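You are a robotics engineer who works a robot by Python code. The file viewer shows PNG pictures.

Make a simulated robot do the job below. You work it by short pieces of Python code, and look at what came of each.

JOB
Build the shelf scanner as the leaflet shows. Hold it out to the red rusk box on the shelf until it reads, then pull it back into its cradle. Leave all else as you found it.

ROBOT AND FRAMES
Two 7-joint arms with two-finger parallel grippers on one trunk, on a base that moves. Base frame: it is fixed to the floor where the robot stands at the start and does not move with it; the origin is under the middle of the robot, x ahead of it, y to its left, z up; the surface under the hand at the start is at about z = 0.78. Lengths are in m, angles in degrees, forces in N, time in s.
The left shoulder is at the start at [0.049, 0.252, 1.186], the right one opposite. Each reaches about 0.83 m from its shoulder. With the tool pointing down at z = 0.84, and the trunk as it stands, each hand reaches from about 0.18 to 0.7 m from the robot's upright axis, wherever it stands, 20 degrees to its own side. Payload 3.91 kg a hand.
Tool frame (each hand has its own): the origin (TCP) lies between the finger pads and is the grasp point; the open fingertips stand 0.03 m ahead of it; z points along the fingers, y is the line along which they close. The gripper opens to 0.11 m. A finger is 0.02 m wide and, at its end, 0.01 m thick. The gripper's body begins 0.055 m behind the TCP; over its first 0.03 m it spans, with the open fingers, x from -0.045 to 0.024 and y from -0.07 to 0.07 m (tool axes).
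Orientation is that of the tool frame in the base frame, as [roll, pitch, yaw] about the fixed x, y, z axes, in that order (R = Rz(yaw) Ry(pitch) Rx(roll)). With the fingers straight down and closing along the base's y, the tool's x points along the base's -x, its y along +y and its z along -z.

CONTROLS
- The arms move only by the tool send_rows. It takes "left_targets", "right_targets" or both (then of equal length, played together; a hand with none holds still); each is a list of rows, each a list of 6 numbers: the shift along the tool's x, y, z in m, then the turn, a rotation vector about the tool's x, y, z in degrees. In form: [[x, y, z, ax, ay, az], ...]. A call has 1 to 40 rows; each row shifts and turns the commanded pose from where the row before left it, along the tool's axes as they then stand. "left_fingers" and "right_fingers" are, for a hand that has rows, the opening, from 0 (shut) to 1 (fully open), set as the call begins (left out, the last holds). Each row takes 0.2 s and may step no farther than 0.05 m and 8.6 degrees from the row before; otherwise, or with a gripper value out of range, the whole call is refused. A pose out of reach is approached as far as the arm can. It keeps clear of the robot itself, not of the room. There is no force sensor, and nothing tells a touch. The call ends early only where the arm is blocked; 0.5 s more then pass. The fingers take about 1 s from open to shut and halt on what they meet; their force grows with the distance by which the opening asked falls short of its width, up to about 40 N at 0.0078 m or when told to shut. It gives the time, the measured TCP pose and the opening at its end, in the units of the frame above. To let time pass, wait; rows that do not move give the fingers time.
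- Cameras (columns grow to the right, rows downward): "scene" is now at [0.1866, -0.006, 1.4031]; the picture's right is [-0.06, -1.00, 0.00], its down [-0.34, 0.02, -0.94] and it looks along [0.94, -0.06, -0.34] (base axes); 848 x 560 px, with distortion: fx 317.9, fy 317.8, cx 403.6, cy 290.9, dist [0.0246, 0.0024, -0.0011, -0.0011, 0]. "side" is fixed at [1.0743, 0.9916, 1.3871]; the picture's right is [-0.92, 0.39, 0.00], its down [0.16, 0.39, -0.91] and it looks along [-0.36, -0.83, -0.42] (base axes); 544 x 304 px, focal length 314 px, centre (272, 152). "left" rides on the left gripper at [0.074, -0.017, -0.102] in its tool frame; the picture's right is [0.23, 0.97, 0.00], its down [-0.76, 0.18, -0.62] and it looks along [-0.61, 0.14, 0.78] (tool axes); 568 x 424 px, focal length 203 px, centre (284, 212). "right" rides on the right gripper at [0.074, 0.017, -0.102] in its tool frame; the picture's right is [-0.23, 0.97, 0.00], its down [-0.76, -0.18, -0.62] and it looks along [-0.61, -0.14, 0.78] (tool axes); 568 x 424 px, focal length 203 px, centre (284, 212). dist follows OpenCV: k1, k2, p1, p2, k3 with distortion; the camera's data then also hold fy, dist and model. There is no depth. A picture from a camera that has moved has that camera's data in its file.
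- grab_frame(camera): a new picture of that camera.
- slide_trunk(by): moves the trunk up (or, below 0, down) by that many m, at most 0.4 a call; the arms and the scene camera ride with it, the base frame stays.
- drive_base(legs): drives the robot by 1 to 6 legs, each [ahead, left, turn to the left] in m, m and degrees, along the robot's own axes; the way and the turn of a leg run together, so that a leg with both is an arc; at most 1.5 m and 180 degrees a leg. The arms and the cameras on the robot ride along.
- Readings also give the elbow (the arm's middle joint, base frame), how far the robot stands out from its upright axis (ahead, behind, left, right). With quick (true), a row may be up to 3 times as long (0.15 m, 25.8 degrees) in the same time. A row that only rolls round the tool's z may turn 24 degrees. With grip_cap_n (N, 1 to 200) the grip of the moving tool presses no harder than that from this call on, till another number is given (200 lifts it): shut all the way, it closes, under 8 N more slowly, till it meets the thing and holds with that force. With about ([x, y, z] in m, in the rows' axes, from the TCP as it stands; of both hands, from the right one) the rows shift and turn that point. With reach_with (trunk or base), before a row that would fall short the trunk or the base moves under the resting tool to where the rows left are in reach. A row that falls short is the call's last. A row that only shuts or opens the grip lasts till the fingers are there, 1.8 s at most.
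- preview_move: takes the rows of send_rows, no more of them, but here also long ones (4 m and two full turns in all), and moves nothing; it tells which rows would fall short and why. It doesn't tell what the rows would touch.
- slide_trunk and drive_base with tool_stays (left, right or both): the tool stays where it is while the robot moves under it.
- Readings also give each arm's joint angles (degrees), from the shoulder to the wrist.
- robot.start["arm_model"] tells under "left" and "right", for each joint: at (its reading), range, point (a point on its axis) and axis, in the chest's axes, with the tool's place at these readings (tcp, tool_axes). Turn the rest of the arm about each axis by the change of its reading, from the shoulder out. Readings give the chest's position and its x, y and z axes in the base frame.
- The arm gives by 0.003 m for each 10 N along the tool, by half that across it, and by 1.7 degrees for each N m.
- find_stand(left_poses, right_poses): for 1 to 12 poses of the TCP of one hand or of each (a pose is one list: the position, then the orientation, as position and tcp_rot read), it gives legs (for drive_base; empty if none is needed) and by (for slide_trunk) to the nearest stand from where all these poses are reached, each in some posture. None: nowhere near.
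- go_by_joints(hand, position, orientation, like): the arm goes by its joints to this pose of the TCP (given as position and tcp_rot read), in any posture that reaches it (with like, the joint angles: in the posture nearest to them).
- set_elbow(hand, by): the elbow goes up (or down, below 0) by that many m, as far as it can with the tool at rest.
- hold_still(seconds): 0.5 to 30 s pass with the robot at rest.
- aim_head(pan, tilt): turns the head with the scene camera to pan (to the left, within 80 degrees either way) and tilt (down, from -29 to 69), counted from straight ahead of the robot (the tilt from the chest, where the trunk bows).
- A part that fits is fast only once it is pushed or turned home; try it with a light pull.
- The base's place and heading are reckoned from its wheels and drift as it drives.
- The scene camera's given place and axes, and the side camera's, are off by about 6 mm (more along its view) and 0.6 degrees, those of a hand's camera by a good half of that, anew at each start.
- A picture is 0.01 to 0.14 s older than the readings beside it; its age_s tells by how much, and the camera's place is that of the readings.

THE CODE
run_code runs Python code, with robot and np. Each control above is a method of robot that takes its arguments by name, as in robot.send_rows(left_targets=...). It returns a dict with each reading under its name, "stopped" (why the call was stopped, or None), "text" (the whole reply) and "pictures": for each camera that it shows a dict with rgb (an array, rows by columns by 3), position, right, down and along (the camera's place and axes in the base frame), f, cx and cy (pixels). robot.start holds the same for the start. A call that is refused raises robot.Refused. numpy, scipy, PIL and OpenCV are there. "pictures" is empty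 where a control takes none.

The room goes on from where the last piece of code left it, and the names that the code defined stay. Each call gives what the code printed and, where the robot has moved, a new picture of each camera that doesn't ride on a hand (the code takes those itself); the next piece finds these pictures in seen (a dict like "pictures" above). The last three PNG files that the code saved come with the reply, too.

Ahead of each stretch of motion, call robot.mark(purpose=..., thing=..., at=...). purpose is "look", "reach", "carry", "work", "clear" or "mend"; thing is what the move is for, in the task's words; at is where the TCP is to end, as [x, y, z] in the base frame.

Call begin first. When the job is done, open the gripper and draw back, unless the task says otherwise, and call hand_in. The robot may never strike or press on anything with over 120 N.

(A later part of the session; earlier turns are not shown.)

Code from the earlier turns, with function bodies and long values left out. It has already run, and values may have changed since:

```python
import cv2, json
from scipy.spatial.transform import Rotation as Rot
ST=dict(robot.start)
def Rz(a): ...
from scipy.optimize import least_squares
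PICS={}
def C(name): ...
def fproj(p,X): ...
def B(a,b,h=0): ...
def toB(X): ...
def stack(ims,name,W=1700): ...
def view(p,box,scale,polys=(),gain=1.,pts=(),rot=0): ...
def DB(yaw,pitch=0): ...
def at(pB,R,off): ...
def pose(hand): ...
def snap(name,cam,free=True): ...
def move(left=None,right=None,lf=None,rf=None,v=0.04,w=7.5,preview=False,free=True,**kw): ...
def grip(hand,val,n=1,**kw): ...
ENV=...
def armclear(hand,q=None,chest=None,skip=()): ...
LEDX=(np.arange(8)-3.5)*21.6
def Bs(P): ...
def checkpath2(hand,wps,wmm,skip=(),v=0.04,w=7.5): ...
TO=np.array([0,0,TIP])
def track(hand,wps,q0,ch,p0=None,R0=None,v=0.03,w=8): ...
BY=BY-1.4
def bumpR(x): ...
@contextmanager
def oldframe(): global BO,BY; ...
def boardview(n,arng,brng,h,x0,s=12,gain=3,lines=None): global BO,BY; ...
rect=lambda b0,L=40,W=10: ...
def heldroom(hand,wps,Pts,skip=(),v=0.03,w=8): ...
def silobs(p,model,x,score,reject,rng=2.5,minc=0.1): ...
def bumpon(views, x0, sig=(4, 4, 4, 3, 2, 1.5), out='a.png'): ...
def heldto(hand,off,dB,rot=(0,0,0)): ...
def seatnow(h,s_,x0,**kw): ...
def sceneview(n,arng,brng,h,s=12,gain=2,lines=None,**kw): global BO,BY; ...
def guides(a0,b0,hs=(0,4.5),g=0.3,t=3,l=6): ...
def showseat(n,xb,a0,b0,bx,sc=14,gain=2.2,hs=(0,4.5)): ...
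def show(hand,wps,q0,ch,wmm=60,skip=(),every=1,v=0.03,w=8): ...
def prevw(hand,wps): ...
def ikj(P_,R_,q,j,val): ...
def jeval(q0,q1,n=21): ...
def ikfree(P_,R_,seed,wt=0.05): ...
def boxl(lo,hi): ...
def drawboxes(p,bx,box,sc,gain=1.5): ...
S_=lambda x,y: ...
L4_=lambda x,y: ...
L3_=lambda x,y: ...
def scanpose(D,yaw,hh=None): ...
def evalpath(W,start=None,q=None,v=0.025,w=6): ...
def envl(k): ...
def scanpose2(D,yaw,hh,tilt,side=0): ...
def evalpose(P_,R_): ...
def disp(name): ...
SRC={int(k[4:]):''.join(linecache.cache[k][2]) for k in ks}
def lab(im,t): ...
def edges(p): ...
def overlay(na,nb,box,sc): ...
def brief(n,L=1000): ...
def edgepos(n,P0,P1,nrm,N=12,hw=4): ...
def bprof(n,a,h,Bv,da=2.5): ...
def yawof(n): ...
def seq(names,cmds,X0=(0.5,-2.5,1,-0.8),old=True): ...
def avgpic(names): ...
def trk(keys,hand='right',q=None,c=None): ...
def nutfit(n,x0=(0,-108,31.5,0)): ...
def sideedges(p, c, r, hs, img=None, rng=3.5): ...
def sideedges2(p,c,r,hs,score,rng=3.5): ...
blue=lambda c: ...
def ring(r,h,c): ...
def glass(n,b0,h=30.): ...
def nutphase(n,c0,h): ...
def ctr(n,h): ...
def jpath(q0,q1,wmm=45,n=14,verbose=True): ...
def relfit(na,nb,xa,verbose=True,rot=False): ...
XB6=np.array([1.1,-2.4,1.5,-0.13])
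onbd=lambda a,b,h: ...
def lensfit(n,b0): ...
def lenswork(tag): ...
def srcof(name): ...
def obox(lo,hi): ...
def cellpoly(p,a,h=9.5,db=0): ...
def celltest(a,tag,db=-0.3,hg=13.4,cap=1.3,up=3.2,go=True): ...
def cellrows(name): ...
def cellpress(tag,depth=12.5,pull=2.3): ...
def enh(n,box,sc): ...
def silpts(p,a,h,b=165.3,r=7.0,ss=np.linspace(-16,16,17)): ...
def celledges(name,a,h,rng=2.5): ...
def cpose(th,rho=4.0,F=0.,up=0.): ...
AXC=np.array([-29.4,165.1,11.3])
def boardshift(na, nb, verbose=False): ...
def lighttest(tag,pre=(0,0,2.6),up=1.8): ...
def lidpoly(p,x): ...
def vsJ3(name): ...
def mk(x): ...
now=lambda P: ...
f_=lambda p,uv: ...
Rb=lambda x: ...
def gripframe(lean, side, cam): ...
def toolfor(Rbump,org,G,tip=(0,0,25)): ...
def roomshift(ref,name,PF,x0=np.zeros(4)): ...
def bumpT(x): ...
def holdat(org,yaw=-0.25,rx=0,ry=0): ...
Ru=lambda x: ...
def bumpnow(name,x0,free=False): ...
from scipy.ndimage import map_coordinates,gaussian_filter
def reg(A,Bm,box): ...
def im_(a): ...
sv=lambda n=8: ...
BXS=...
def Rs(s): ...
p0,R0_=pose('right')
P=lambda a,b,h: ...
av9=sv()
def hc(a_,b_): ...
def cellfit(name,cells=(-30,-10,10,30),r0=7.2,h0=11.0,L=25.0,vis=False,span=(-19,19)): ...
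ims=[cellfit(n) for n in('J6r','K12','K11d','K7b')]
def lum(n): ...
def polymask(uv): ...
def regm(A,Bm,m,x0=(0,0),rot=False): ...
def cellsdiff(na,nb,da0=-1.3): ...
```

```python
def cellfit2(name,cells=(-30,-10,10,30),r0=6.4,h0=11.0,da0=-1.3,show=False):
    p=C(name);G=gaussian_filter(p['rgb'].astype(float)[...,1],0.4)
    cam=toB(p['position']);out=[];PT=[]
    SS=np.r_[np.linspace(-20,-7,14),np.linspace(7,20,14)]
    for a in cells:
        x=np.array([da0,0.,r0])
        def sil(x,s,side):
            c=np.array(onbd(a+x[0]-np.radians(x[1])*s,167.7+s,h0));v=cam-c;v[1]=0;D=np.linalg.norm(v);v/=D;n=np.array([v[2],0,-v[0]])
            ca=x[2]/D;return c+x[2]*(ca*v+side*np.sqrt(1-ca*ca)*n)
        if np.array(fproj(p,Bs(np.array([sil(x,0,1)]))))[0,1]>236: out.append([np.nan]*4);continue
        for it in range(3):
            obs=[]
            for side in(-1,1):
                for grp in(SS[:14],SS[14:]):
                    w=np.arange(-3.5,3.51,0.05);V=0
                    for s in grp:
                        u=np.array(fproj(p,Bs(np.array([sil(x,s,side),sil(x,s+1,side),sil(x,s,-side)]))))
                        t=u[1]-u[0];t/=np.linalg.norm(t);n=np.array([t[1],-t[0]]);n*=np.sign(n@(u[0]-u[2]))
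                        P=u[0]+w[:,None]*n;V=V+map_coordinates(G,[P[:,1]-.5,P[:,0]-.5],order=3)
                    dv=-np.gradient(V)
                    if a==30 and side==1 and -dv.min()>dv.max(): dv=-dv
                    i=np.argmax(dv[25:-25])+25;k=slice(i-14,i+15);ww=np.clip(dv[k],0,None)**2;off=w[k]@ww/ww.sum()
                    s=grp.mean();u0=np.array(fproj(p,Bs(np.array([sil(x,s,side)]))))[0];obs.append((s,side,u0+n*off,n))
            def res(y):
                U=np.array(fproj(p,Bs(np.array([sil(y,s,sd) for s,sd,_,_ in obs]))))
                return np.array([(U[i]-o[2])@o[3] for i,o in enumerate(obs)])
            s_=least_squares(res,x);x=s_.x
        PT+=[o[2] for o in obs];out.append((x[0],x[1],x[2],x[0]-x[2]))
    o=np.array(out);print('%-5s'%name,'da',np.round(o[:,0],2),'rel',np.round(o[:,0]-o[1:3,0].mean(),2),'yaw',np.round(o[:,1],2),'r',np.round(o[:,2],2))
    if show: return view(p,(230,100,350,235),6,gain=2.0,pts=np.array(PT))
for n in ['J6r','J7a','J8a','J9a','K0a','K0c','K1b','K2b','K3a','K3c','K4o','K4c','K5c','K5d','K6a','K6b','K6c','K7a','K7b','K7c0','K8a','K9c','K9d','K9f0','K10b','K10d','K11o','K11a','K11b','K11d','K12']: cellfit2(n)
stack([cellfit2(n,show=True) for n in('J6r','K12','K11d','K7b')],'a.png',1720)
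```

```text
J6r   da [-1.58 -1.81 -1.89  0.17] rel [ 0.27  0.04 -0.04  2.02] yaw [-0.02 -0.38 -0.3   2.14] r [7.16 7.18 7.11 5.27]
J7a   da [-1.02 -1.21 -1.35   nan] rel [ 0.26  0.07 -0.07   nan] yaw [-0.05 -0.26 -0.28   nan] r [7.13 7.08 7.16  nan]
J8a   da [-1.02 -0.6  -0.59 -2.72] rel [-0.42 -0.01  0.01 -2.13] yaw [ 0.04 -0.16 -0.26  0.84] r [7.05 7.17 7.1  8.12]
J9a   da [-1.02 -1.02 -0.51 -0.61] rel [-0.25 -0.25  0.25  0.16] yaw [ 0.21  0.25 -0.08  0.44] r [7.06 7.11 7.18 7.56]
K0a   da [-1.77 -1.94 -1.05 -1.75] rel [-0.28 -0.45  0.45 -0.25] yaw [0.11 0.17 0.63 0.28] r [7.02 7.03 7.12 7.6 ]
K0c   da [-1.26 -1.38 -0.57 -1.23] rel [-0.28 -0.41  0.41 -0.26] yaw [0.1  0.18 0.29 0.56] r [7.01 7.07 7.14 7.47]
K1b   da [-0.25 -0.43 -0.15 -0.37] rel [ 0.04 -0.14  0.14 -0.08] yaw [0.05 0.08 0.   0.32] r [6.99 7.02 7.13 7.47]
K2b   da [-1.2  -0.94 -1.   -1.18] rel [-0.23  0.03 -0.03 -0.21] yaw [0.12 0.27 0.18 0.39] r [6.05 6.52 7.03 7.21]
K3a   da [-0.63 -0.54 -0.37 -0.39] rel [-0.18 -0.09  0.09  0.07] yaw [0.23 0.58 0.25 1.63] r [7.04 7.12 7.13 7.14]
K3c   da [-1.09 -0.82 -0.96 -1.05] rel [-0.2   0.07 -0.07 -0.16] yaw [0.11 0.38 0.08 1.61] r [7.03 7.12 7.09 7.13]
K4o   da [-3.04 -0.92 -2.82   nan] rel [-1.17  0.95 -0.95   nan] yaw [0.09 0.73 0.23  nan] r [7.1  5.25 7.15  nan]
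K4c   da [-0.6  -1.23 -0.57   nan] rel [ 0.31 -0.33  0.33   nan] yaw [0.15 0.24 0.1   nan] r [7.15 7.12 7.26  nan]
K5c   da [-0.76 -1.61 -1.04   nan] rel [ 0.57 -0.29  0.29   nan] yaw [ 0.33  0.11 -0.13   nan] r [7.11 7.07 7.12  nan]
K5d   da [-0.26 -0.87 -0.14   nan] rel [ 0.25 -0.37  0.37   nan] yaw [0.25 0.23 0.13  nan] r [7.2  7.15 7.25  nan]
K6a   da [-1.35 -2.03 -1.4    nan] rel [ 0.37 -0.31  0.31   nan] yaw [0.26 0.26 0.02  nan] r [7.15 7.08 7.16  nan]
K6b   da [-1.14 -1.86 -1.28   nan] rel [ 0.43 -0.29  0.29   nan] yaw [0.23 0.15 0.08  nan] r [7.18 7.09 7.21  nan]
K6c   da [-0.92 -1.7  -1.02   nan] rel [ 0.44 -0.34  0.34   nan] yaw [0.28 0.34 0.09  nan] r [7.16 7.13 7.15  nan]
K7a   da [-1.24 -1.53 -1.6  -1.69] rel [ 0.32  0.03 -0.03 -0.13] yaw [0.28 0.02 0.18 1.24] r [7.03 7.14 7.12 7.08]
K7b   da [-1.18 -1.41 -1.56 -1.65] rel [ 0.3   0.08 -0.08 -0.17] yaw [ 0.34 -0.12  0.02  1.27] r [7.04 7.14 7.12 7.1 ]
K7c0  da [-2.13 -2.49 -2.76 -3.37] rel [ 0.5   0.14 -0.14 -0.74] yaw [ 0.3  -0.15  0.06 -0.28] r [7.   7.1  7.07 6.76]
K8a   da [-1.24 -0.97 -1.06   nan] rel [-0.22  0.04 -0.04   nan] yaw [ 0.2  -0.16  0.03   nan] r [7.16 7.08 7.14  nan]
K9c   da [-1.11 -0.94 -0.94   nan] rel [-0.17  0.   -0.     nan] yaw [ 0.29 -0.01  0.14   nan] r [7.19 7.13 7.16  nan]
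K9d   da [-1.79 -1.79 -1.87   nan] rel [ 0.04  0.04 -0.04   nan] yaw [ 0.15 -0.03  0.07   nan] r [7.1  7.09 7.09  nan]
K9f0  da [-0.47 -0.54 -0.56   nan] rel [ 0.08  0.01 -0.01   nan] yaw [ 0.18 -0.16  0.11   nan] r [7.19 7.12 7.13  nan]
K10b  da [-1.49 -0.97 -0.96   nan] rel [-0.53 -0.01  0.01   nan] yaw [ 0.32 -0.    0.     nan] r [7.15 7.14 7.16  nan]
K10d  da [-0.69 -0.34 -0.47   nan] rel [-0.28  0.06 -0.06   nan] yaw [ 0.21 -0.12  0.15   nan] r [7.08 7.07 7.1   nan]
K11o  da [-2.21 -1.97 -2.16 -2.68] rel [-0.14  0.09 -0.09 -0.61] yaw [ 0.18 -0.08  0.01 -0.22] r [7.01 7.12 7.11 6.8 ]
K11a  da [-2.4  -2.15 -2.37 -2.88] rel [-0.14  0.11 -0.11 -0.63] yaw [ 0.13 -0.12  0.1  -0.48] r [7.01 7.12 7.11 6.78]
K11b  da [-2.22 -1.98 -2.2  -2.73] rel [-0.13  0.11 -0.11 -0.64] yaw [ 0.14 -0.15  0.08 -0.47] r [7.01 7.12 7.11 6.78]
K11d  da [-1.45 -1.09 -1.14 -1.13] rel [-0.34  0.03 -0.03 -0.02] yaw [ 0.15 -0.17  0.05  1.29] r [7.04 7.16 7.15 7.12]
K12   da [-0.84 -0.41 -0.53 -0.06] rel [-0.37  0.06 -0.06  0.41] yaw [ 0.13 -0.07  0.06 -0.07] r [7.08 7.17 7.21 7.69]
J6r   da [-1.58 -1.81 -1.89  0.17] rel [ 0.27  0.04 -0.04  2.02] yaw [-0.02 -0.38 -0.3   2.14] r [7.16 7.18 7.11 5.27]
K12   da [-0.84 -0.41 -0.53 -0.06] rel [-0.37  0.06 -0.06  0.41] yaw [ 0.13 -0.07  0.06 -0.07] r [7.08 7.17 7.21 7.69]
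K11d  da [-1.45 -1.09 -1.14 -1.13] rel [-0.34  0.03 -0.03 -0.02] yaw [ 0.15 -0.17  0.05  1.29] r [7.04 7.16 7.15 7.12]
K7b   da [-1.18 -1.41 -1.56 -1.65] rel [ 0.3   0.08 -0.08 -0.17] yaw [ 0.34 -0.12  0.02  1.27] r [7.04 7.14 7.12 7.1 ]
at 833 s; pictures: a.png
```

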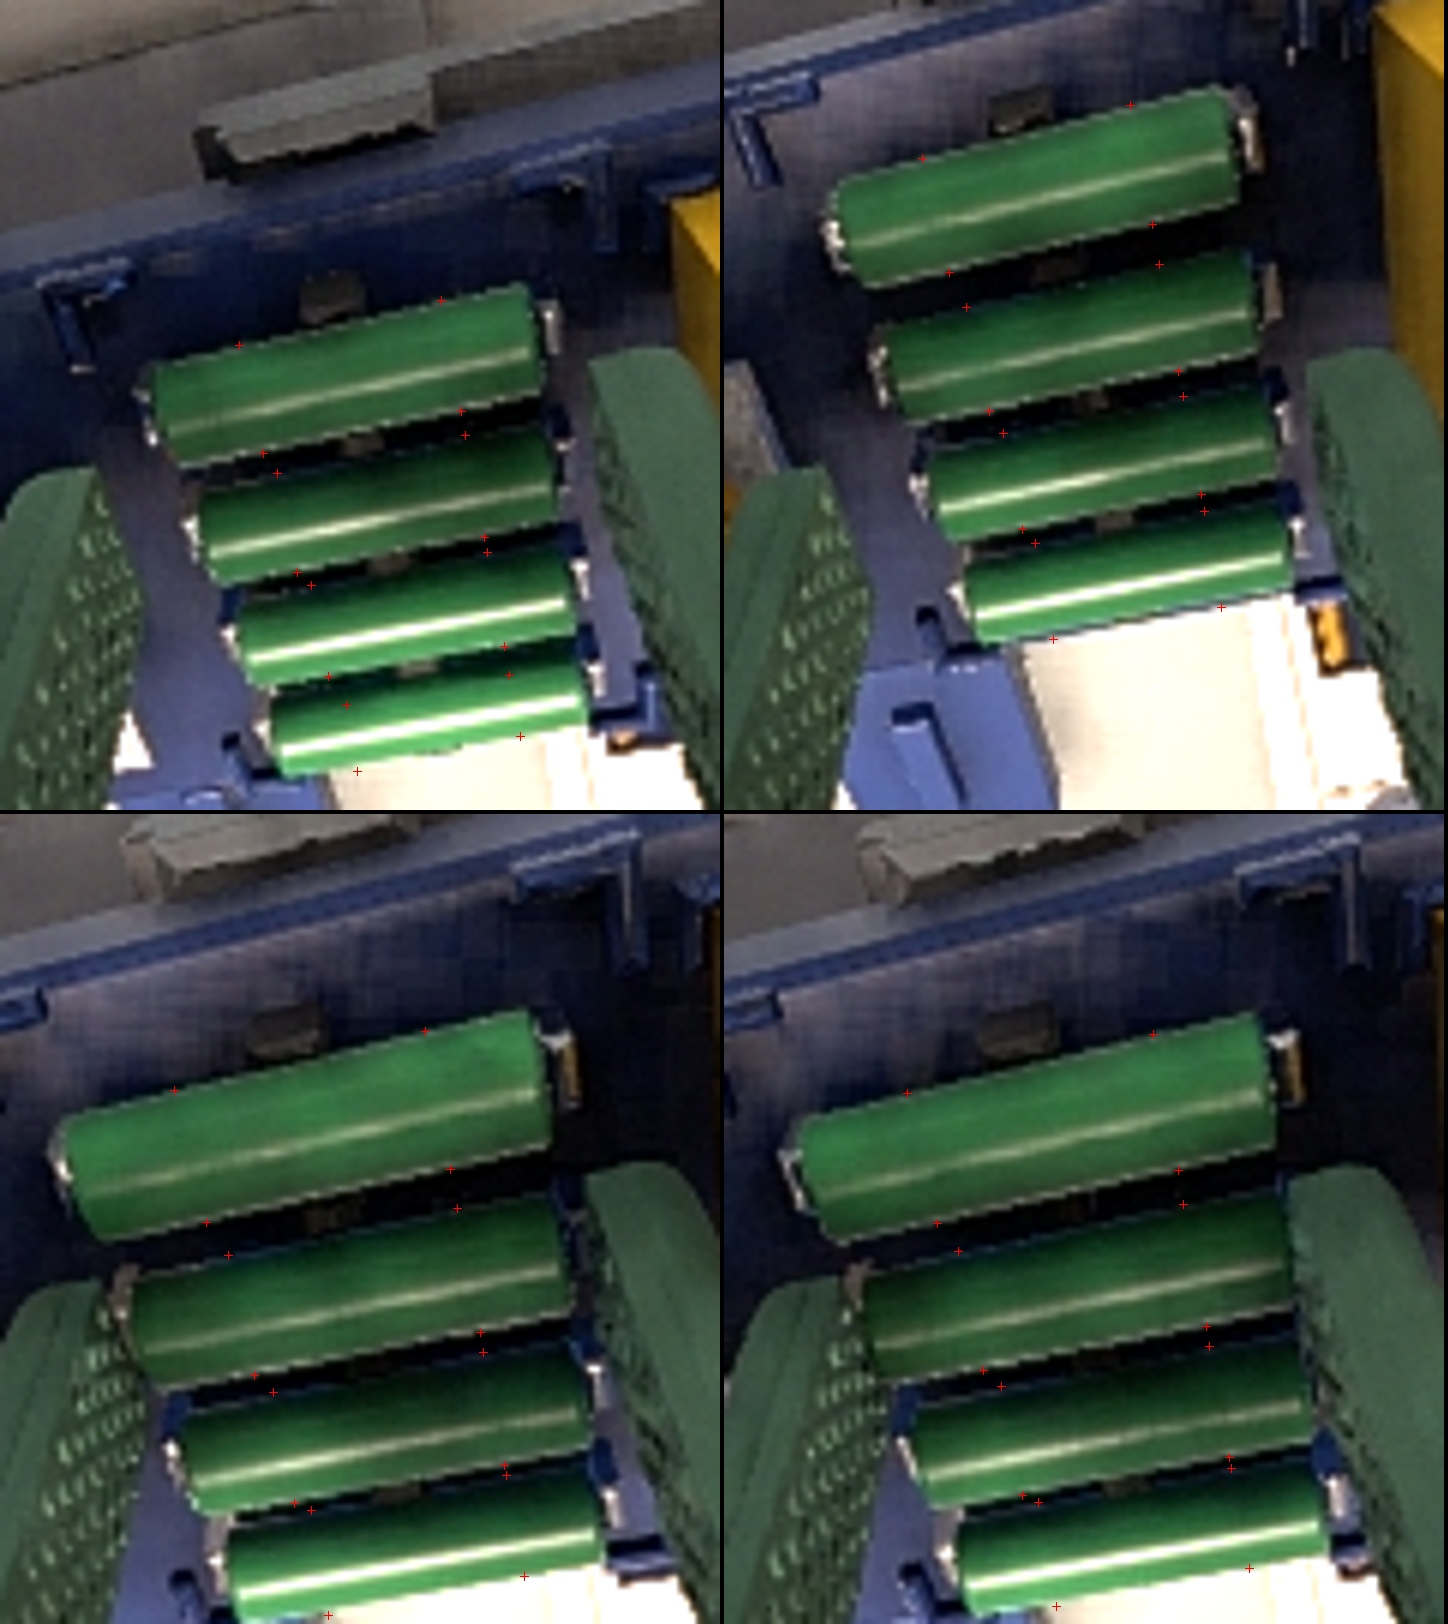

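```python
def celledges(name,r0=7.12,h0=11.0,cells=(-30,-10,10,30),pr=True):
    p=C(name);G=gaussian_filter(p['rgb'].astype(float)[...,1],0.4);cam=toB(p['position'])
    SS=np.r_[np.linspace(-20,-7,14),np.linspace(7,20,14)]
    def sil(a,s,side):
        c=np.array(onbd(a,167.7+s,h0));v=cam-c;v[1]=0;D=np.linalg.norm(v);v/=D;n=np.array([v[2],0,-v[0]])
        ca=r0/D;return c+r0*(ca*v+side*np.sqrt(1-ca*ca)*n)
    def prof(a,side,w):
        U=np.array(fproj(p,Bs(np.array([sil(a+x,s,side) for x in w for s in SS]))))
        return map_coordinates(G,[U[:,1]-.5,U[:,0]-.5],order=3).reshape(len(w),-1).mean(1),U[:,1].max()
    w=np.arange(-5,3,0.04);res={}
    for side in(-1,1):
        for a in cells:
            v,vm=prof(a,side,w)
            if vm>240: res[a,side]=np.nan;continue
            dv=np.gradient(v)*(-side)
            if side==1 and a==30: res[a,side]=np.nan;continue
            lo,hi=25,len(w)-25
            if res.get((-30,-1)) is not None and (a,side)!=(-30,-1):
                c=np.argmin(abs(w-res[-30,-1]));lo,hi=max(c-32,25),min(c+32,len(w)-25)
            i=np.argmax(dv[lo:hi])+lo;k=slice(i-16,i+17);ww=np.clip(dv[k],0,None)**2;res[a,side]=w[k]@ww/ww.sum()
    up=np.array([res[a,-1] for a in cells]);lo_=np.array([res[a,1] for a in cells])
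    if pr: print('%-5s'%name,'near edges',np.round(up-up[2],2),'far edges',np.round(lo_-up[2],2))
    return up,lo_
for n in ['J6r','J7a','J8a','J9a','K0a','K0c','K1a','K1b','K2a','K2b','K3a','K3c','K7a','K7b','K11o','K11b','K11d','K12']: celledges(n)
stack([view(C(n),(235,150,345,250),7,gain=1.6) for n in('J6r','K12','J8a','K3c')],'a.png',1720)
```

```text
J6r   near edges [ 0.27 -0.01  0.    1.9 ] far edges [ 0.36  0.14 -0.03   nan]
J7a   near edges [0.38 0.24 0.   2.04] far edges [0.41 0.15 0.11  nan]
J8a   near edges [-0.37 -0.09  0.   -0.41] far edges [-0.5   0.05 -0.03   nan]
J9a   near edges [-0.38 -0.4   0.   -0.53] far edges [-0.49 -0.44  0.15   nan]
K0a   near edges [-0.63 -0.79  0.   -1.26] far edges [-0.82 -0.98  0.02   nan]
K0c   near edges [-0.56 -0.74  0.   -1.06] far edges [-0.78 -0.84  0.05   nan]
K1a   near edges [ 0.05 -0.17  0.   -0.63] far edges [-0.22 -0.39  0.01   nan]
K1b   near edges [ 0.04 -0.15  0.   -0.62] far edges [-0.21 -0.37  0.03   nan]
K2a   near edges [ 0.97  0.72  0.   -0.49] far edges [ 0.21 -0.65 -0.21   nan]
K2b   near edges [ 0.87  0.67  0.   -0.39] far edges [ 0.15 -0.68 -0.18   nan]
K3a   near edges [-0.18 -0.17  0.   -0.04] far edges [-0.35 -0.18  0.02   nan]
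K3c   near edges [-0.07  0.12  0.   -0.14] far edges [-0.25  0.11 -0.07   nan]
K7a   near edges [ 0.42  0.03  0.   -0.07] far edges [ 0.25  0.08 -0.02   nan]
K7b   near edges [ 0.46  0.12  0.   -0.08] far edges [ 0.3   0.18 -0.     nan]
K11o  near edges [ 0.05  0.16  0.   -0.11] far edges [-0.18  0.18 -0.04   nan]
K11b  near edges [ 0.07  0.19  0.   -0.11] far edges [-0.15  0.2  -0.03   nan]
K11d  near edges [-0.2   0.03  0.    0.04] far edges [-0.36  0.14  0.06   nan]
K12   near edges [-0.17  0.18  0.   -0.1 ] far edges [-0.24  0.28  0.22   nan]
at 833 s; pictures: a.png
```

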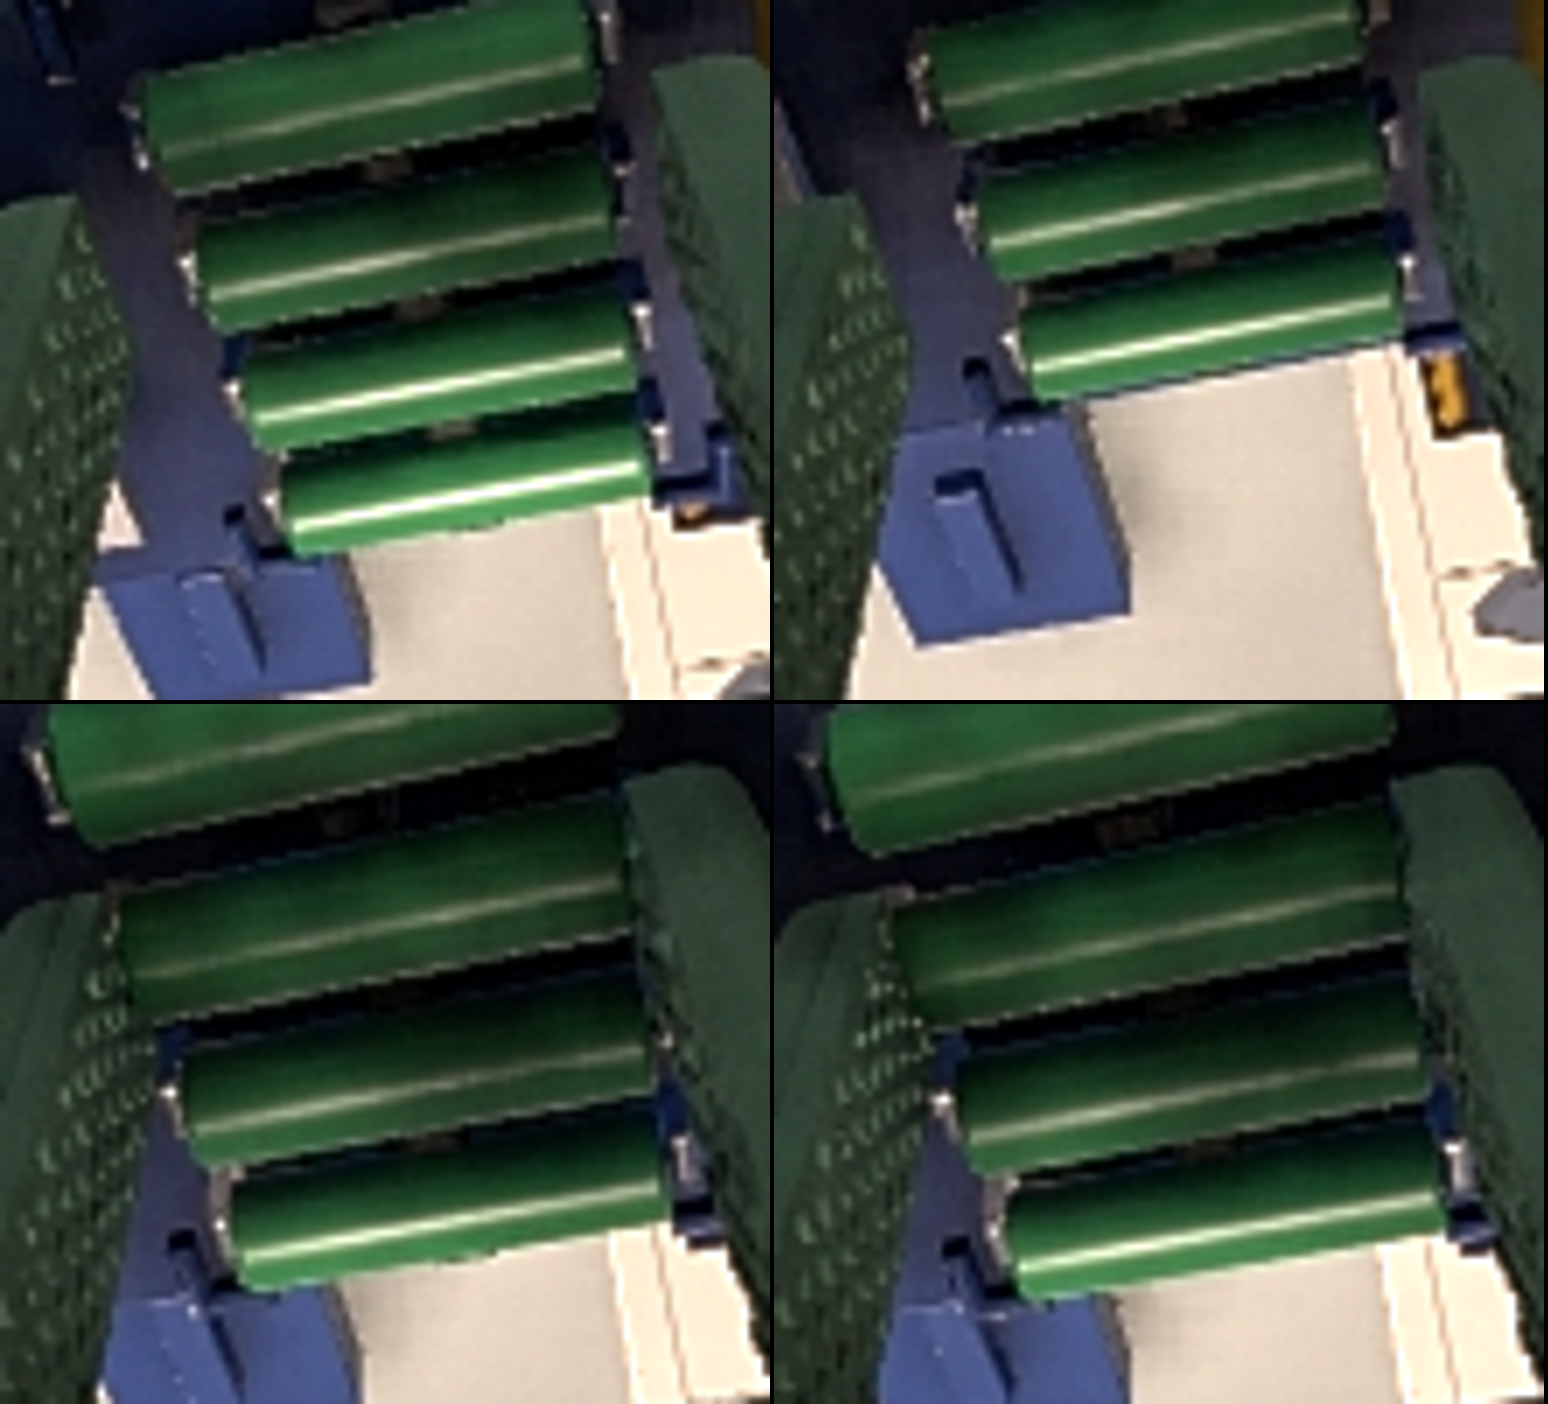

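```python
LN=[k for k in PICS if PICS[k].get('cam')=='left'];LN=LN[LN.index('H3l'):]
ref='M0l'
BL=dict(lensL=(214,2,302,72),lensM=(347,38,442,106),lensR=(450,74,560,132),bar=(115,52,150,140),label=(425,222,552,268),disp=(196,178,214,205),nutL=(80,0,172,36))
view(C(ref),(0,0,568,300),3,gain=1.3,polys=[np.array([(b[0],b[1]),(b[2],b[1]),(b[2],b[3]),(b[0],b[3]),(b[0],b[1])]) for b in BL.values()]).save('a.png')
stack([lab(view(C(n),(60,0,568,150),1.1,gain=1.3),n) for n in LN[:36]],'b.png',1720)
print(LN)
```

```text
['H3l', 'H4p', 'H4t', 'H4d', 'H5a', 'H5b', 'H5c', 'H6d', 'H7d', 'J3al', 'J3bl', 'K0d', 'K4l', 'K10l', 'K11l', 'K17l', 'K19l', 'M0l', 'M2al', 'M2bl', 'M2cl', 'M3l', 'M4l', 'M5l', 'N0l', 'N1l', 'P0l', 'P1l', 'Q0l', 'R0l', 'R1l', 'R4l', 'R7l', 'R10l', 'R26l']
at 833 s; pictures: a.png
```

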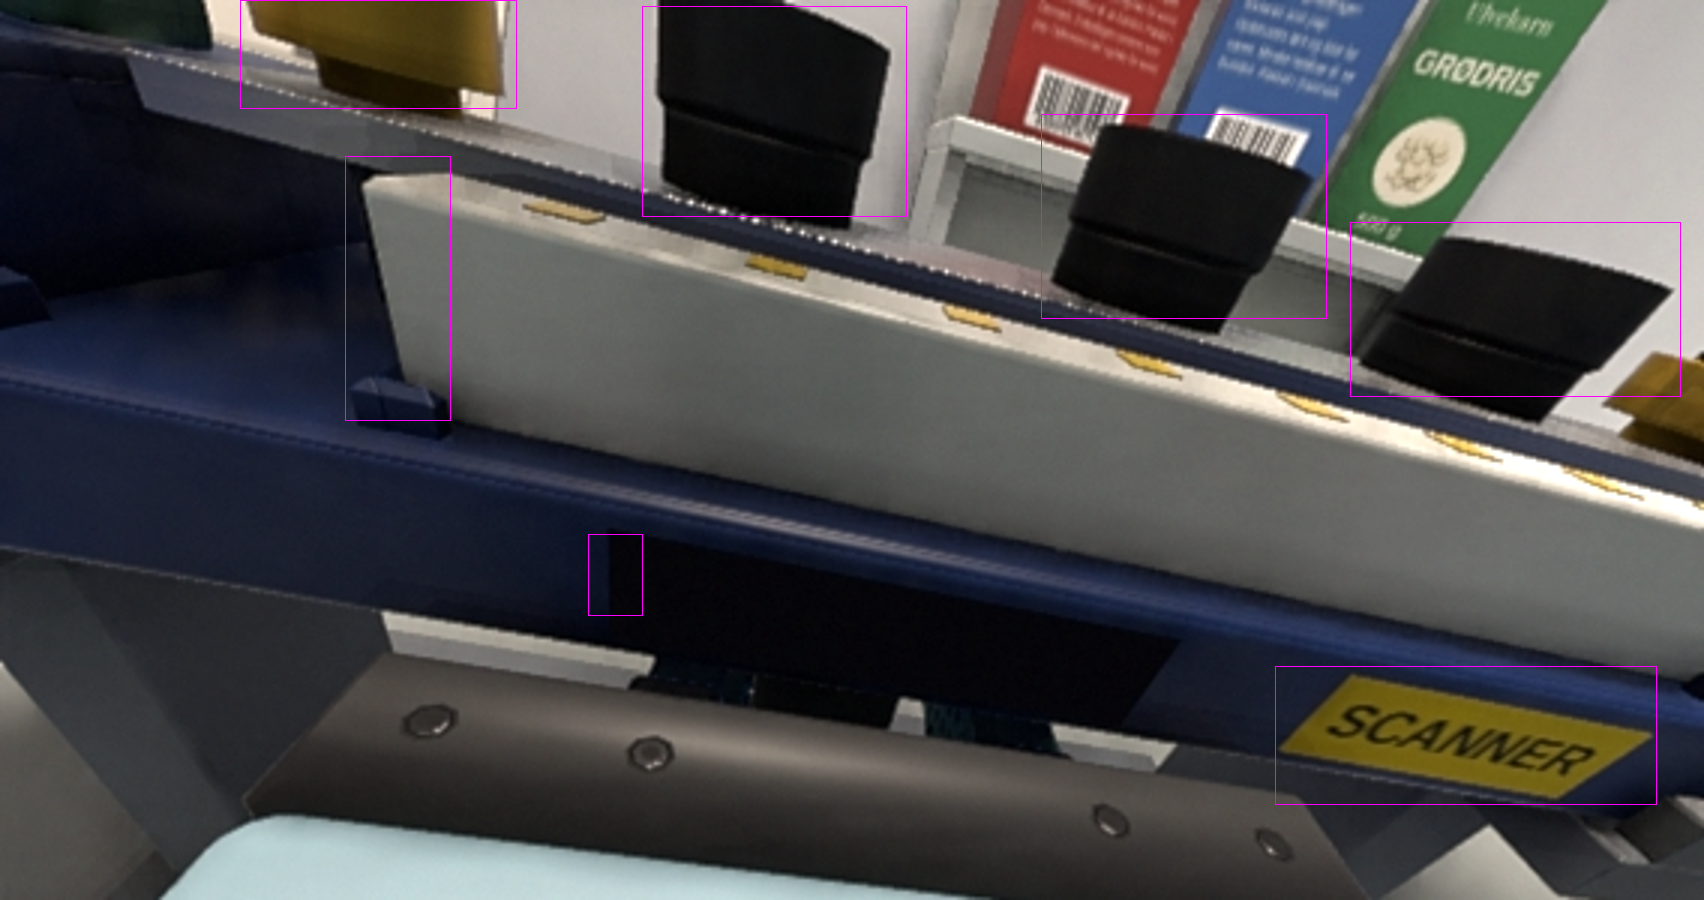

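```python
ED=dict(Ll=((657,20),(657,90)),Lr=((886,65),(870,150)),Ll2=((663,120),(662,170)),Lr2=((858,175),(851,212)),Lt=((810,11),(875,41)),
 Ml=((1098,140),(1073,208)),Mr=((1303,192),(1266,260)),Ml2=((1071,232),(1055,272)),Mr2=((1243,283),(1223,322)),Mt=((1170,128),(1250,149)),
 Rl=((1433,251),(1367,347)),Rr=((1663,300),(1607,360)),Rr2=((1580,383),(1552,412)),Rt=((1500,240),(1620,271)),
 bar=((366,195),(398,365)),barb=((500,436),(900,522)),barb2=((1100,562),(1600,662)),labl=((1345,683),(1287,745)),labr=((1645,741),(1567,792)),labt=((1370,677),(1630,729)),nutl=((318,58),(320,80)),nutr=((462,92),(461,106)))
def edgeoff(G,e,rng=2.6):
    a,b=np.array(e[0])/3,np.array(e[1])/3;t=(b-a)/np.linalg.norm(b-a);n=np.array([t[1],-t[0]])
    if abs(n[0])>abs(n[1]): n*=np.sign(n[0])
    else: n*=np.sign(n[1])
    w=np.arange(-rng-1,rng+1,0.04);P=np.linspace(a,b,30)[None]+w[:,None,None]*n
    v=map_coordinates(G,[P[...,1]-.5,P[...,0]-.5],order=3,prefilter=False).mean(1);dv=np.abs(np.gradient(v));i=np.argmax(dv[25:-25])+25;k=slice(i-22,i+23);ww=dv[k]**2
    return w[k]@ww/ww.sum()
def alledges(n):
    G=gaussian_filter(C(n)['rgb'].astype(float).mean(2),0.3);return {k:edgeoff(G,e) for k,e in ED.items()}
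E0=alledges('M0l');print(' '*6+' '.join('%5s'%k for k in ED))
for n in LN:
    E=alledges(n);print('%-6s'%n+' '.join('%5.1f'%(E[k]-E0[k]) for k in ED))
```

```text
Ll    Lr   Ll2   Lr2    Lt    Ml    Mr   Ml2   Mr2    Mt    Rl    Rr   Rr2    Rt   bar  barb barb2  labl  labr  labt  nutl  nutr
H3l     0.1   0.2   0.1   0.2   0.4   0.5   0.9   0.4   0.7   1.0   0.5   0.4   0.2  -0.1   0.1   0.8   1.2   0.2   0.3   1.2   0.3   0.1
H4p     0.0   0.2   0.1   0.2   0.4   0.5   0.9   0.5   0.7   0.9   0.6   0.4   0.2  -1.6   0.1   0.8   1.2   0.1   0.2   1.2   0.3   0.1
H4t     0.0   0.1   0.0   0.1   0.4   0.5   0.7   0.4   0.7   0.8   2.3   1.3   0.5   0.8   0.0   0.8   1.1  -0.0   0.2   1.1   0.2   0.1
H4d     0.0   0.1   0.0   0.1   0.4   0.5   0.7   0.4   0.7   0.8   2.3   1.4   0.5   0.8   0.0   0.8   1.1  -0.0   0.2   1.1   0.2   0.1
H5a     0.0  -0.0   0.0   0.1   0.5   0.3   0.6   0.3   0.5   0.6   0.4   0.5   0.4   0.7   0.1   0.6   0.9  -0.0   0.1   0.9   0.3   0.0
H5b    -0.0  -0.0   0.0   0.0   0.5   3.2   0.3   0.3   0.5   0.5   0.5   0.5   0.3   0.7   0.1   0.6   0.9  -0.0   0.0   0.8   0.2   0.0
H5c    -0.0  -0.0  -0.0  -0.0   0.5   3.2   0.4   0.3   0.4   0.5   0.4   0.5   0.3   0.7   0.1   0.6   0.9   0.0   0.0   0.8   0.2   0.0
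H6d    -0.1  -0.1  -0.2  -0.1   0.5  -0.4  -1.7   0.1   0.3   0.5   0.4   0.5   0.4   0.6  -0.0   0.8   1.0   0.0   0.0   0.8   0.1  -0.0
H7d    -3.3   0.0   0.0   0.0   0.2  -0.0  -0.1  -0.0  -0.1   0.4  -0.0  -0.1  -0.2   0.5   0.2   0.3   0.3  -0.2  -0.4   0.2   0.2  -0.0
J3al    0.1  -0.0   0.2   0.0   0.3  -0.2  -0.4  -0.1  -0.3   0.3  -0.4  -0.6  -0.5   0.2   0.5  -0.3  -0.2  -0.4  -0.4  -0.3   0.6   0.2
J3bl    0.1   0.0   0.2   0.0   0.3  -0.2  -0.4  -0.1  -0.3   0.3  -0.4  -0.5  -0.5   0.3   0.6  -0.2  -0.2  -0.4  -0.4  -0.3   1.1   0.1
K0d     0.1   0.0   0.1   0.0   0.2  -0.1  -0.3  -0.1  -0.2   0.3  -0.4  -0.6  -0.5   0.3   0.4  -0.1  -0.1  -0.3  -0.6  -0.2   0.3   0.0
K4l     0.1  -0.0   0.1   0.0   0.2  -0.1  -0.3  -0.1  -0.1   0.2  -0.3  -0.4  -0.3   0.2   0.4   0.1  -0.0  -0.3  -0.4  -0.1   0.4   0.1
K10l   -0.2  -0.0  -0.3  -0.0   0.2   0.1   0.3   0.1   0.3   0.1   0.4   0.5   0.4   0.1  -0.2   0.7   0.6   0.2   0.2   0.6  -0.2  -0.3
K11l   -0.1  -0.0  -0.1   0.0   0.2   0.0   0.1   0.0   0.1   0.1   0.2   0.2   0.2   0.1  -0.0   0.3   0.4   0.0   0.0   0.3  -0.0  -0.1
K17l   -0.0  -0.0  -0.0  -0.0   0.0  -0.0  -0.1  -0.0  -0.0   0.1  -0.0  -0.0  -0.0   0.0   0.0  -0.0   0.0  -0.0   0.0  -0.0   0.0   0.0
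K19l    0.0   0.0  -0.0   0.0  -0.0  -0.0  -0.0  -0.0  -0.0  -0.0  -0.0   0.0  -0.0   0.0   0.0  -0.0   0.0  -0.0   0.0   0.0  -0.0  -0.0
M0l     0.0   0.0   0.0   0.0   0.0   0.0   0.0   0.0   0.0   0.0   0.0   0.0   0.0   0.0   0.0   0.0   0.0   0.0   0.0   0.0   0.0   0.0
M2al   -0.0  -0.0  -0.0   0.0   0.0  -0.0  -0.0  -0.0  -0.0  -0.0   0.0   0.0   0.1  -0.0  -0.0   0.0   0.0   0.0   0.1   0.0  -0.0   1.4
M2bl   -0.1  -0.0  -0.1  -0.0   0.0   0.0   0.1   0.0   0.1  -0.0   0.1   0.1   0.1  -0.0  -0.1   0.1   0.1   0.1   0.1   0.1   0.2   0.4
M2cl   -0.4   0.0  -0.4   0.0   0.1   0.1   0.3   0.2   0.4  -0.0   0.4   0.6   0.5   0.1  -0.5   0.7   0.7   0.3   0.2   0.6  -0.4  -0.5
M3l    -0.1  -0.0  -0.1  -0.0   0.1   0.0   0.1   0.0   0.1   0.0   0.1   0.2   0.2   0.0  -0.2   0.1   0.3   0.1   0.2   0.2  -0.2  -0.0
M4l    -0.1  -0.1  -0.2  -0.0  -0.3   0.0   0.2   0.1   0.1  -0.4   0.2   0.3   0.2  -0.3  -0.2   0.2   0.3   0.2   0.2   0.2  -0.2  -0.0
M5l    -0.2  -0.1  -0.2  -0.0  -0.1   0.0   0.2   0.1   0.2   0.2   0.2   0.3   0.2  -0.1  -0.3   0.1   0.2   0.2   0.3   0.2  -0.2  -0.1
N0l    -0.2  -0.1  -0.2  -0.0  -0.0   0.2   0.1   0.1   0.1   0.6   0.5   0.3   0.3  -0.1  -0.3   0.1   0.1   0.2   0.2   0.2  -0.1  -0.0
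N1l    -0.2  -0.1  -0.3  -0.1  -0.0   0.1  -0.0   0.2   0.1   0.6   0.1   0.3   0.3  -0.1  -0.3   0.1   0.2   0.2   0.2   0.2  -0.1  -0.1
P0l    -0.2  -0.0  -0.2  -0.0  -0.2  -0.1   0.0   0.0   0.0  -0.2   0.0   0.0   0.0  -0.8   0.0   0.5   0.8  -0.2  -0.2  -0.2  -0.3  -0.0
P1l    -0.2  -0.0  -0.2  -0.0  -0.2  -0.1  -0.0   0.0   0.0  -0.2  -0.1  -0.0  -0.0  -0.8   0.0   0.5   0.8  -0.2  -0.2  -0.2  -0.3  -0.0
Q0l    -0.0  -0.1  -0.0  -0.0  -0.1  -0.1  -0.3   0.1  -0.2   0.5  -0.1  -0.6  -0.5  -0.1   0.3  -0.2  -0.2  -0.5  -0.8  -0.4   0.1   0.1
R0l    -0.0  -0.1  -0.0  -0.1  -0.1  -0.3  -0.3   0.1  -0.3   0.5  -0.4  -0.6  -0.6  -0.2   0.3  -0.2  -0.4  -0.5  -0.8  -0.4   0.1   0.1
R1l     0.0  -0.1   0.0  -0.1  -0.1   0.7  -0.2  -0.1  -0.3   0.6  -0.3  -0.6  -0.5   0.1   0.3  -0.2  -0.3  -0.5  -0.8  -0.4   0.0   0.3
R4l     0.0  -0.1   0.1  -0.1   0.0  -0.2  -0.3  -0.1  -0.3  -0.1  -0.3  -0.6  -0.5  -0.1   0.4  -0.1  -0.2  -0.5  -0.8  -0.4   0.1   0.2
R7l     0.1  -0.1   0.1  -0.1   0.0  -0.2  -0.3  -0.1  -0.3  -0.1  -0.3  -0.5  -0.5  -0.1   0.4  -0.1  -0.2  -0.5  -0.8  -0.4   0.0   0.2
R10l    0.0  -0.1   0.0  -0.0   0.1  -0.1  -0.1  -0.1  -0.1  -0.0  -0.1  -0.2  -0.3   0.0   0.2   0.2   0.1  -0.4  -0.6  -0.0  -0.0   0.2
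R26l   -0.1   0.1  -0.1   0.1   0.3   0.1   0.3   0.1   0.2   0.3   0.3   0.3   0.2   0.4  -0.1   1.0   0.8  -0.2  -0.6   0.7  -0.4  -0.0
at 833 s; pictures: none, as the robot has not moved
```

```python
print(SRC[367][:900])
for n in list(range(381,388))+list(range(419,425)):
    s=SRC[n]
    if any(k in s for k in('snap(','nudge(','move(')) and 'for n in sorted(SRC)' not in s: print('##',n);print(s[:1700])
for k,(c,hf,R) in ENV.items(): print(k,np.round(np.array(c)-hf).astype(int),np.round(np.array(c)+hf).astype(int),end='; ')
```

```text
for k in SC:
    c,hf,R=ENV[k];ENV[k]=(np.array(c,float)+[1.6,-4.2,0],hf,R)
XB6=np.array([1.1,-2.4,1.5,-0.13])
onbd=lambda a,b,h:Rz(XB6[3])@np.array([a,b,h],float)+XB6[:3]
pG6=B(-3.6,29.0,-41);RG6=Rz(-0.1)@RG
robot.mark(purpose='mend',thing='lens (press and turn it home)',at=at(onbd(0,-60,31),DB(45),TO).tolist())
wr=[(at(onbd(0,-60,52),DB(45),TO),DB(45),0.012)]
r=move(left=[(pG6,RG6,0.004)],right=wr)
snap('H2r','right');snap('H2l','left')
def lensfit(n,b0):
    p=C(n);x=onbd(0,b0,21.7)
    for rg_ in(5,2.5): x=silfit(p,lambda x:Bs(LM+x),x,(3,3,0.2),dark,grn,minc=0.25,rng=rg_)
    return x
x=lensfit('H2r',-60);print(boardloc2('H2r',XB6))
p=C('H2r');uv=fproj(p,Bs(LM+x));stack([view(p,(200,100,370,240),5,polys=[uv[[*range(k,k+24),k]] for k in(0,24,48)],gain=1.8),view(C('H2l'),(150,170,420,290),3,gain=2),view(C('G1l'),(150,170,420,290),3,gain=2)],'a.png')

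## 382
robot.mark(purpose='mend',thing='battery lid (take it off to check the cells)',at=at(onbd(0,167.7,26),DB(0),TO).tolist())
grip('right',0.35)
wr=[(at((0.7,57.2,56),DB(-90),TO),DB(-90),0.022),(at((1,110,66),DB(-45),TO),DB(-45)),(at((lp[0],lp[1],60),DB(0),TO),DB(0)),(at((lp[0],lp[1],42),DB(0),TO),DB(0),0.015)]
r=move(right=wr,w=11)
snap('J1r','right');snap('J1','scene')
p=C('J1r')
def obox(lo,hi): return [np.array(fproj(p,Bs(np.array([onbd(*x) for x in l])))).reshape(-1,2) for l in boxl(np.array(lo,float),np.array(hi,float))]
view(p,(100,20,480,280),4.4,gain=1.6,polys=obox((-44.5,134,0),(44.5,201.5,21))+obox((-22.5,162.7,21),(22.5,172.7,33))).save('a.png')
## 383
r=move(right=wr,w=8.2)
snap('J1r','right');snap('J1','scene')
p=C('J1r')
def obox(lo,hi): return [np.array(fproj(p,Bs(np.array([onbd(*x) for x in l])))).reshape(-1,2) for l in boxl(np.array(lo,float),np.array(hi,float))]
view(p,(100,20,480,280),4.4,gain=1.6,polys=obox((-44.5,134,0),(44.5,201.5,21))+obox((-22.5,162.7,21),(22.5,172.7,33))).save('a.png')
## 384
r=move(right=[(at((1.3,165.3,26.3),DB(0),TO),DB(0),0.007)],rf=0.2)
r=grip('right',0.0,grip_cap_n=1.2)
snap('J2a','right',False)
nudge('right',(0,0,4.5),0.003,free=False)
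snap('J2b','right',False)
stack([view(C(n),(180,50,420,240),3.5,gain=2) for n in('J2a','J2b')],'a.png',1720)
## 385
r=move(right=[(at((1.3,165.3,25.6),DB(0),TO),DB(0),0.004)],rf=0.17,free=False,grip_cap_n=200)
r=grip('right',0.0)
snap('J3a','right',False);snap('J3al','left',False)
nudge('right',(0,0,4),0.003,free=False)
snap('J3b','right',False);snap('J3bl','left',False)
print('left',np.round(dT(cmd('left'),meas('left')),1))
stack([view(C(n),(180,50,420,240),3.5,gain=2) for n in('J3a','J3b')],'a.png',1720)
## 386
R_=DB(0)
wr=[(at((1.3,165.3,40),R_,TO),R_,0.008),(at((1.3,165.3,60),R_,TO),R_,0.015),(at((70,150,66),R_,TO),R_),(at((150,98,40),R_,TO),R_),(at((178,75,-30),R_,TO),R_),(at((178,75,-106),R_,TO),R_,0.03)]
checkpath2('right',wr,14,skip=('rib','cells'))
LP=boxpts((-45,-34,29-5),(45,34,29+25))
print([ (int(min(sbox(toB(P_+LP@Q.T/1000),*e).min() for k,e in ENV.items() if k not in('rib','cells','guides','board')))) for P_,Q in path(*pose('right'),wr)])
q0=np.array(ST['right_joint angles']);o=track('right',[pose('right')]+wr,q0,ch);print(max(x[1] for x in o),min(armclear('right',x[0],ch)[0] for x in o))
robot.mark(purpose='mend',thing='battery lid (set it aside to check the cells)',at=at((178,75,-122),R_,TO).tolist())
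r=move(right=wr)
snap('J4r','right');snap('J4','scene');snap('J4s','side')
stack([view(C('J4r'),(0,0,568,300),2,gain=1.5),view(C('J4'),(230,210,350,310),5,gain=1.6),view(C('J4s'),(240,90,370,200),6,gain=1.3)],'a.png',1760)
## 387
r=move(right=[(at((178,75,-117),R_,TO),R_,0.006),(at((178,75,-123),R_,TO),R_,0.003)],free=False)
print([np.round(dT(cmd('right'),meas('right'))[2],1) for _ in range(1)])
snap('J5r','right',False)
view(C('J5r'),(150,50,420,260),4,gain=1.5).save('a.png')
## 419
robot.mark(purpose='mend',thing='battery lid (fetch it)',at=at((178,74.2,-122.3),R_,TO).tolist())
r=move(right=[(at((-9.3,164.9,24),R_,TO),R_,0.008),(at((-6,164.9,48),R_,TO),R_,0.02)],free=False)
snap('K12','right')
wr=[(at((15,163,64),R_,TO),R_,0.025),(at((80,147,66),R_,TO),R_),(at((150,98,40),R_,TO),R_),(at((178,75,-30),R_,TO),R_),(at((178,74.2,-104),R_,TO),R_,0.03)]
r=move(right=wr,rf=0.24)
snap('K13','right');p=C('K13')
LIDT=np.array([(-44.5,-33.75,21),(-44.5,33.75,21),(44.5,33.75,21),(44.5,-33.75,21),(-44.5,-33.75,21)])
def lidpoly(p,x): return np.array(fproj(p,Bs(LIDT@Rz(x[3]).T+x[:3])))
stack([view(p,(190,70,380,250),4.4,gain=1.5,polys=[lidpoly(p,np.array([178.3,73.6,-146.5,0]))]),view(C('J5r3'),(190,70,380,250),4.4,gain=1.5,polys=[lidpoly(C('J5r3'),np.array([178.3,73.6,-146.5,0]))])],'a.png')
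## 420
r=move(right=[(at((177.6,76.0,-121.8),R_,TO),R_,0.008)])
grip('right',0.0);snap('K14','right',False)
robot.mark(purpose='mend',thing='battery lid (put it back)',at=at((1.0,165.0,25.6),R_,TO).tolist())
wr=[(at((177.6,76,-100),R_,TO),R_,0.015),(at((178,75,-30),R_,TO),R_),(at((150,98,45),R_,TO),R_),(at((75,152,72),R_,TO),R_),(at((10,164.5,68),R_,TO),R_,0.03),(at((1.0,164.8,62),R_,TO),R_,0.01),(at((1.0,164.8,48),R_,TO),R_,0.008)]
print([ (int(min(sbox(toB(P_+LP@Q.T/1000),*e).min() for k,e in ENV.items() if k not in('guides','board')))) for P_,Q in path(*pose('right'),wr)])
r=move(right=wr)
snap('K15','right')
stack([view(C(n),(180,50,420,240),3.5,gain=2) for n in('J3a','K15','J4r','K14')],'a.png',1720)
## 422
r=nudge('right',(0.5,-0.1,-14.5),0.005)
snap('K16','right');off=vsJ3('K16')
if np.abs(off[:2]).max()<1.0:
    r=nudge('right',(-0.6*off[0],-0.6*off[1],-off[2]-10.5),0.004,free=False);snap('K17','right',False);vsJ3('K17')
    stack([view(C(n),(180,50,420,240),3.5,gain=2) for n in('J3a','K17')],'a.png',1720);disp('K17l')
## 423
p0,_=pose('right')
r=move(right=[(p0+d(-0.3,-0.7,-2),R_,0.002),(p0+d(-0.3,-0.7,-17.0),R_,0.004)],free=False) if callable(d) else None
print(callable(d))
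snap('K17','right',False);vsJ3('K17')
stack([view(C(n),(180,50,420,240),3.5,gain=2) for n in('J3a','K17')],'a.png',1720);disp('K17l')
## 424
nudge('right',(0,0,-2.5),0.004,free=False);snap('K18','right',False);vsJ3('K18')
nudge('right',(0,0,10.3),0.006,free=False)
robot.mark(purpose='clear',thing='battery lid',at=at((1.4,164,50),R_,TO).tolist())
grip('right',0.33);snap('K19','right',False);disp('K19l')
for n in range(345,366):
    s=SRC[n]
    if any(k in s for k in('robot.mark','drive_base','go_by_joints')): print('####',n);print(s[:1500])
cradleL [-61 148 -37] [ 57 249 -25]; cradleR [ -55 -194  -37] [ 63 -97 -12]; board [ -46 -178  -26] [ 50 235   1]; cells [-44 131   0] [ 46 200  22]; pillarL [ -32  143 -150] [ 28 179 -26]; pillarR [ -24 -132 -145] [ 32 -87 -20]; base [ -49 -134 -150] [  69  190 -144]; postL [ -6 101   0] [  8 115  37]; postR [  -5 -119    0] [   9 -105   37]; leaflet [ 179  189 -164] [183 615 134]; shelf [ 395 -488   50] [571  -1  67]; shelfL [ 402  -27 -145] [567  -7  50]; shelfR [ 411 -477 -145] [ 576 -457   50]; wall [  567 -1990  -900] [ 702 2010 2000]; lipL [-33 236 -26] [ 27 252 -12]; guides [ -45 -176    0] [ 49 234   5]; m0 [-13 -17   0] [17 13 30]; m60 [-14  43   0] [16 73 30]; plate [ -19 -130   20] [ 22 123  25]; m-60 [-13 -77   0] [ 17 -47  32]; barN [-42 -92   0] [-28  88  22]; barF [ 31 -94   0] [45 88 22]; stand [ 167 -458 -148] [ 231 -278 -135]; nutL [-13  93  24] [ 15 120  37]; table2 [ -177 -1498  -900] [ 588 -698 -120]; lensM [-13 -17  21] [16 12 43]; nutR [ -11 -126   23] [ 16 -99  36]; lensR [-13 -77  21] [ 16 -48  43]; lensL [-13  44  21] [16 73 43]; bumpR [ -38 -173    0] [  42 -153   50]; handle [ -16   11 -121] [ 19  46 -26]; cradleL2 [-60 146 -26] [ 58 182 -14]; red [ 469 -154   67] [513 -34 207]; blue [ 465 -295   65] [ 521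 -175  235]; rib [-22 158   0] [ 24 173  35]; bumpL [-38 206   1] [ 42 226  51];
at 833 s; pictures: none, as the robot has not moved
```

```python
ch=(np.array(ST['chest position']),np.array(ST['chest axes']).T)
XB6_old=XB6.copy()
LC=np.array([0.9,162.4])
Rv=DB(-0.2);R_=Rv
def Rs(s): return Rot.from_rotvec(Rot.from_matrix(Rv@R0_.T).as_rotvec()*s).as_matrix()@R0_
W1=[(P(1.5,211,41),R0_,0.008),(P(1.5,207,66),R0_,0.016),(at((1.3,198,80),Rs(.3),TO),Rs(.3))]
W2=[(at((1,175,78),Rs(.75),TO),Rs(.75)),(at((*LC,60),Rv,TO),Rv),(at((*LC,42),Rv,TO),Rv,0.012)]
o=track('right',[pose('right')]+W1+W2+[(at((*LC,25.6),Rv,TO),Rv)],np.array(ST['right_joint angles']),ch,v=0.03,w=8.2)
print(max(x[1] for x in o),min(armclear('right',x[0],ch)[0] for x in o),np.round(o[-1][0]))
checkpath2('right',W1+W2,93,v=0.03,w=8.2)
r=move(right=[(P(1.5,213.1,29.2),R0_,0.0015)],free=False)
snap('R27r','right',False);hc('R23r','R27r')
robot.mark(purpose='clear',thing='bumper',at=W1[1][0].tolist())
grip('right',0.85);snap('R28r','right',False);av11=sv()
print([(nm,reg(av9,av11,bx)[0][1].tolist()) for nm,bx in BXS])
robot.mark(purpose='mend',thing='battery lid (take it off to push loose cell 4 home)',at=at((*LC,25.6),Rv,TO).tolist())
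r=move(right=W1,v=0.03,w=8.2)
r=move(right=W2,v=0.03,w=8.2,rf=0.24)
snap('T0r','right');snap('T0','scene');print(srcof('vsJ3')[1])
stack([view(C(n),(100,20,480,280),2.2,gain=1.6) for n in('T0r','J1r')],'a.png',1720)
```

```text
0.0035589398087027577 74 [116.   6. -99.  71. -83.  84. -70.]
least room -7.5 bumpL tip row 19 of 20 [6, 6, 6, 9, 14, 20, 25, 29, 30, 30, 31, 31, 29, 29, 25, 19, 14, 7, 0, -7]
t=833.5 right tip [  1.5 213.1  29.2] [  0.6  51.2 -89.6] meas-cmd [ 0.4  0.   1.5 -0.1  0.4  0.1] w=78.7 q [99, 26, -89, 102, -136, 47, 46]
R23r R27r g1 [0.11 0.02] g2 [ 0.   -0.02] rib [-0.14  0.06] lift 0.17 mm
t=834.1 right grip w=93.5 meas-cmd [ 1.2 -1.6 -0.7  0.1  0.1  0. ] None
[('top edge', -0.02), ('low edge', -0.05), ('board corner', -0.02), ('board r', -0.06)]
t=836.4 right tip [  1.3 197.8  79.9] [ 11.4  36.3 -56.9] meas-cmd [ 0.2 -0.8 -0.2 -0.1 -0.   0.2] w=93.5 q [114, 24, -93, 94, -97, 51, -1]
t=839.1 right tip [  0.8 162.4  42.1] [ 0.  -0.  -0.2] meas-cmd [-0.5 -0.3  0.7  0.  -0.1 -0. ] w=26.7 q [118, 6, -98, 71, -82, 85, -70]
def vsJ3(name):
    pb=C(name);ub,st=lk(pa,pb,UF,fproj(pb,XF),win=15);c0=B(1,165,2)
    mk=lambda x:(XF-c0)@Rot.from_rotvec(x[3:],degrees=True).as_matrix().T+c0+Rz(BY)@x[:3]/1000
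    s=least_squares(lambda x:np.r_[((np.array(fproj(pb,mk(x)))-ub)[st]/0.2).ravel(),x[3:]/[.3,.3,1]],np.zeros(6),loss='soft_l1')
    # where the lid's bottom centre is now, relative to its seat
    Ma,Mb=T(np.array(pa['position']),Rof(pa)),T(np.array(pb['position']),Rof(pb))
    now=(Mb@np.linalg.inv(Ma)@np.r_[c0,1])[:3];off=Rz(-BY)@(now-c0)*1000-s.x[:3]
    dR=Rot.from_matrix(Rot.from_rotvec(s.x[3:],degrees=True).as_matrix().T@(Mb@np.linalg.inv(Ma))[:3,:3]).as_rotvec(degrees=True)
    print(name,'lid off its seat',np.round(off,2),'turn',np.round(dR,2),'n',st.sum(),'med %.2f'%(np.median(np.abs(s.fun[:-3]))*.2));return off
at 839 s; pictures: scene, side, a.png
```

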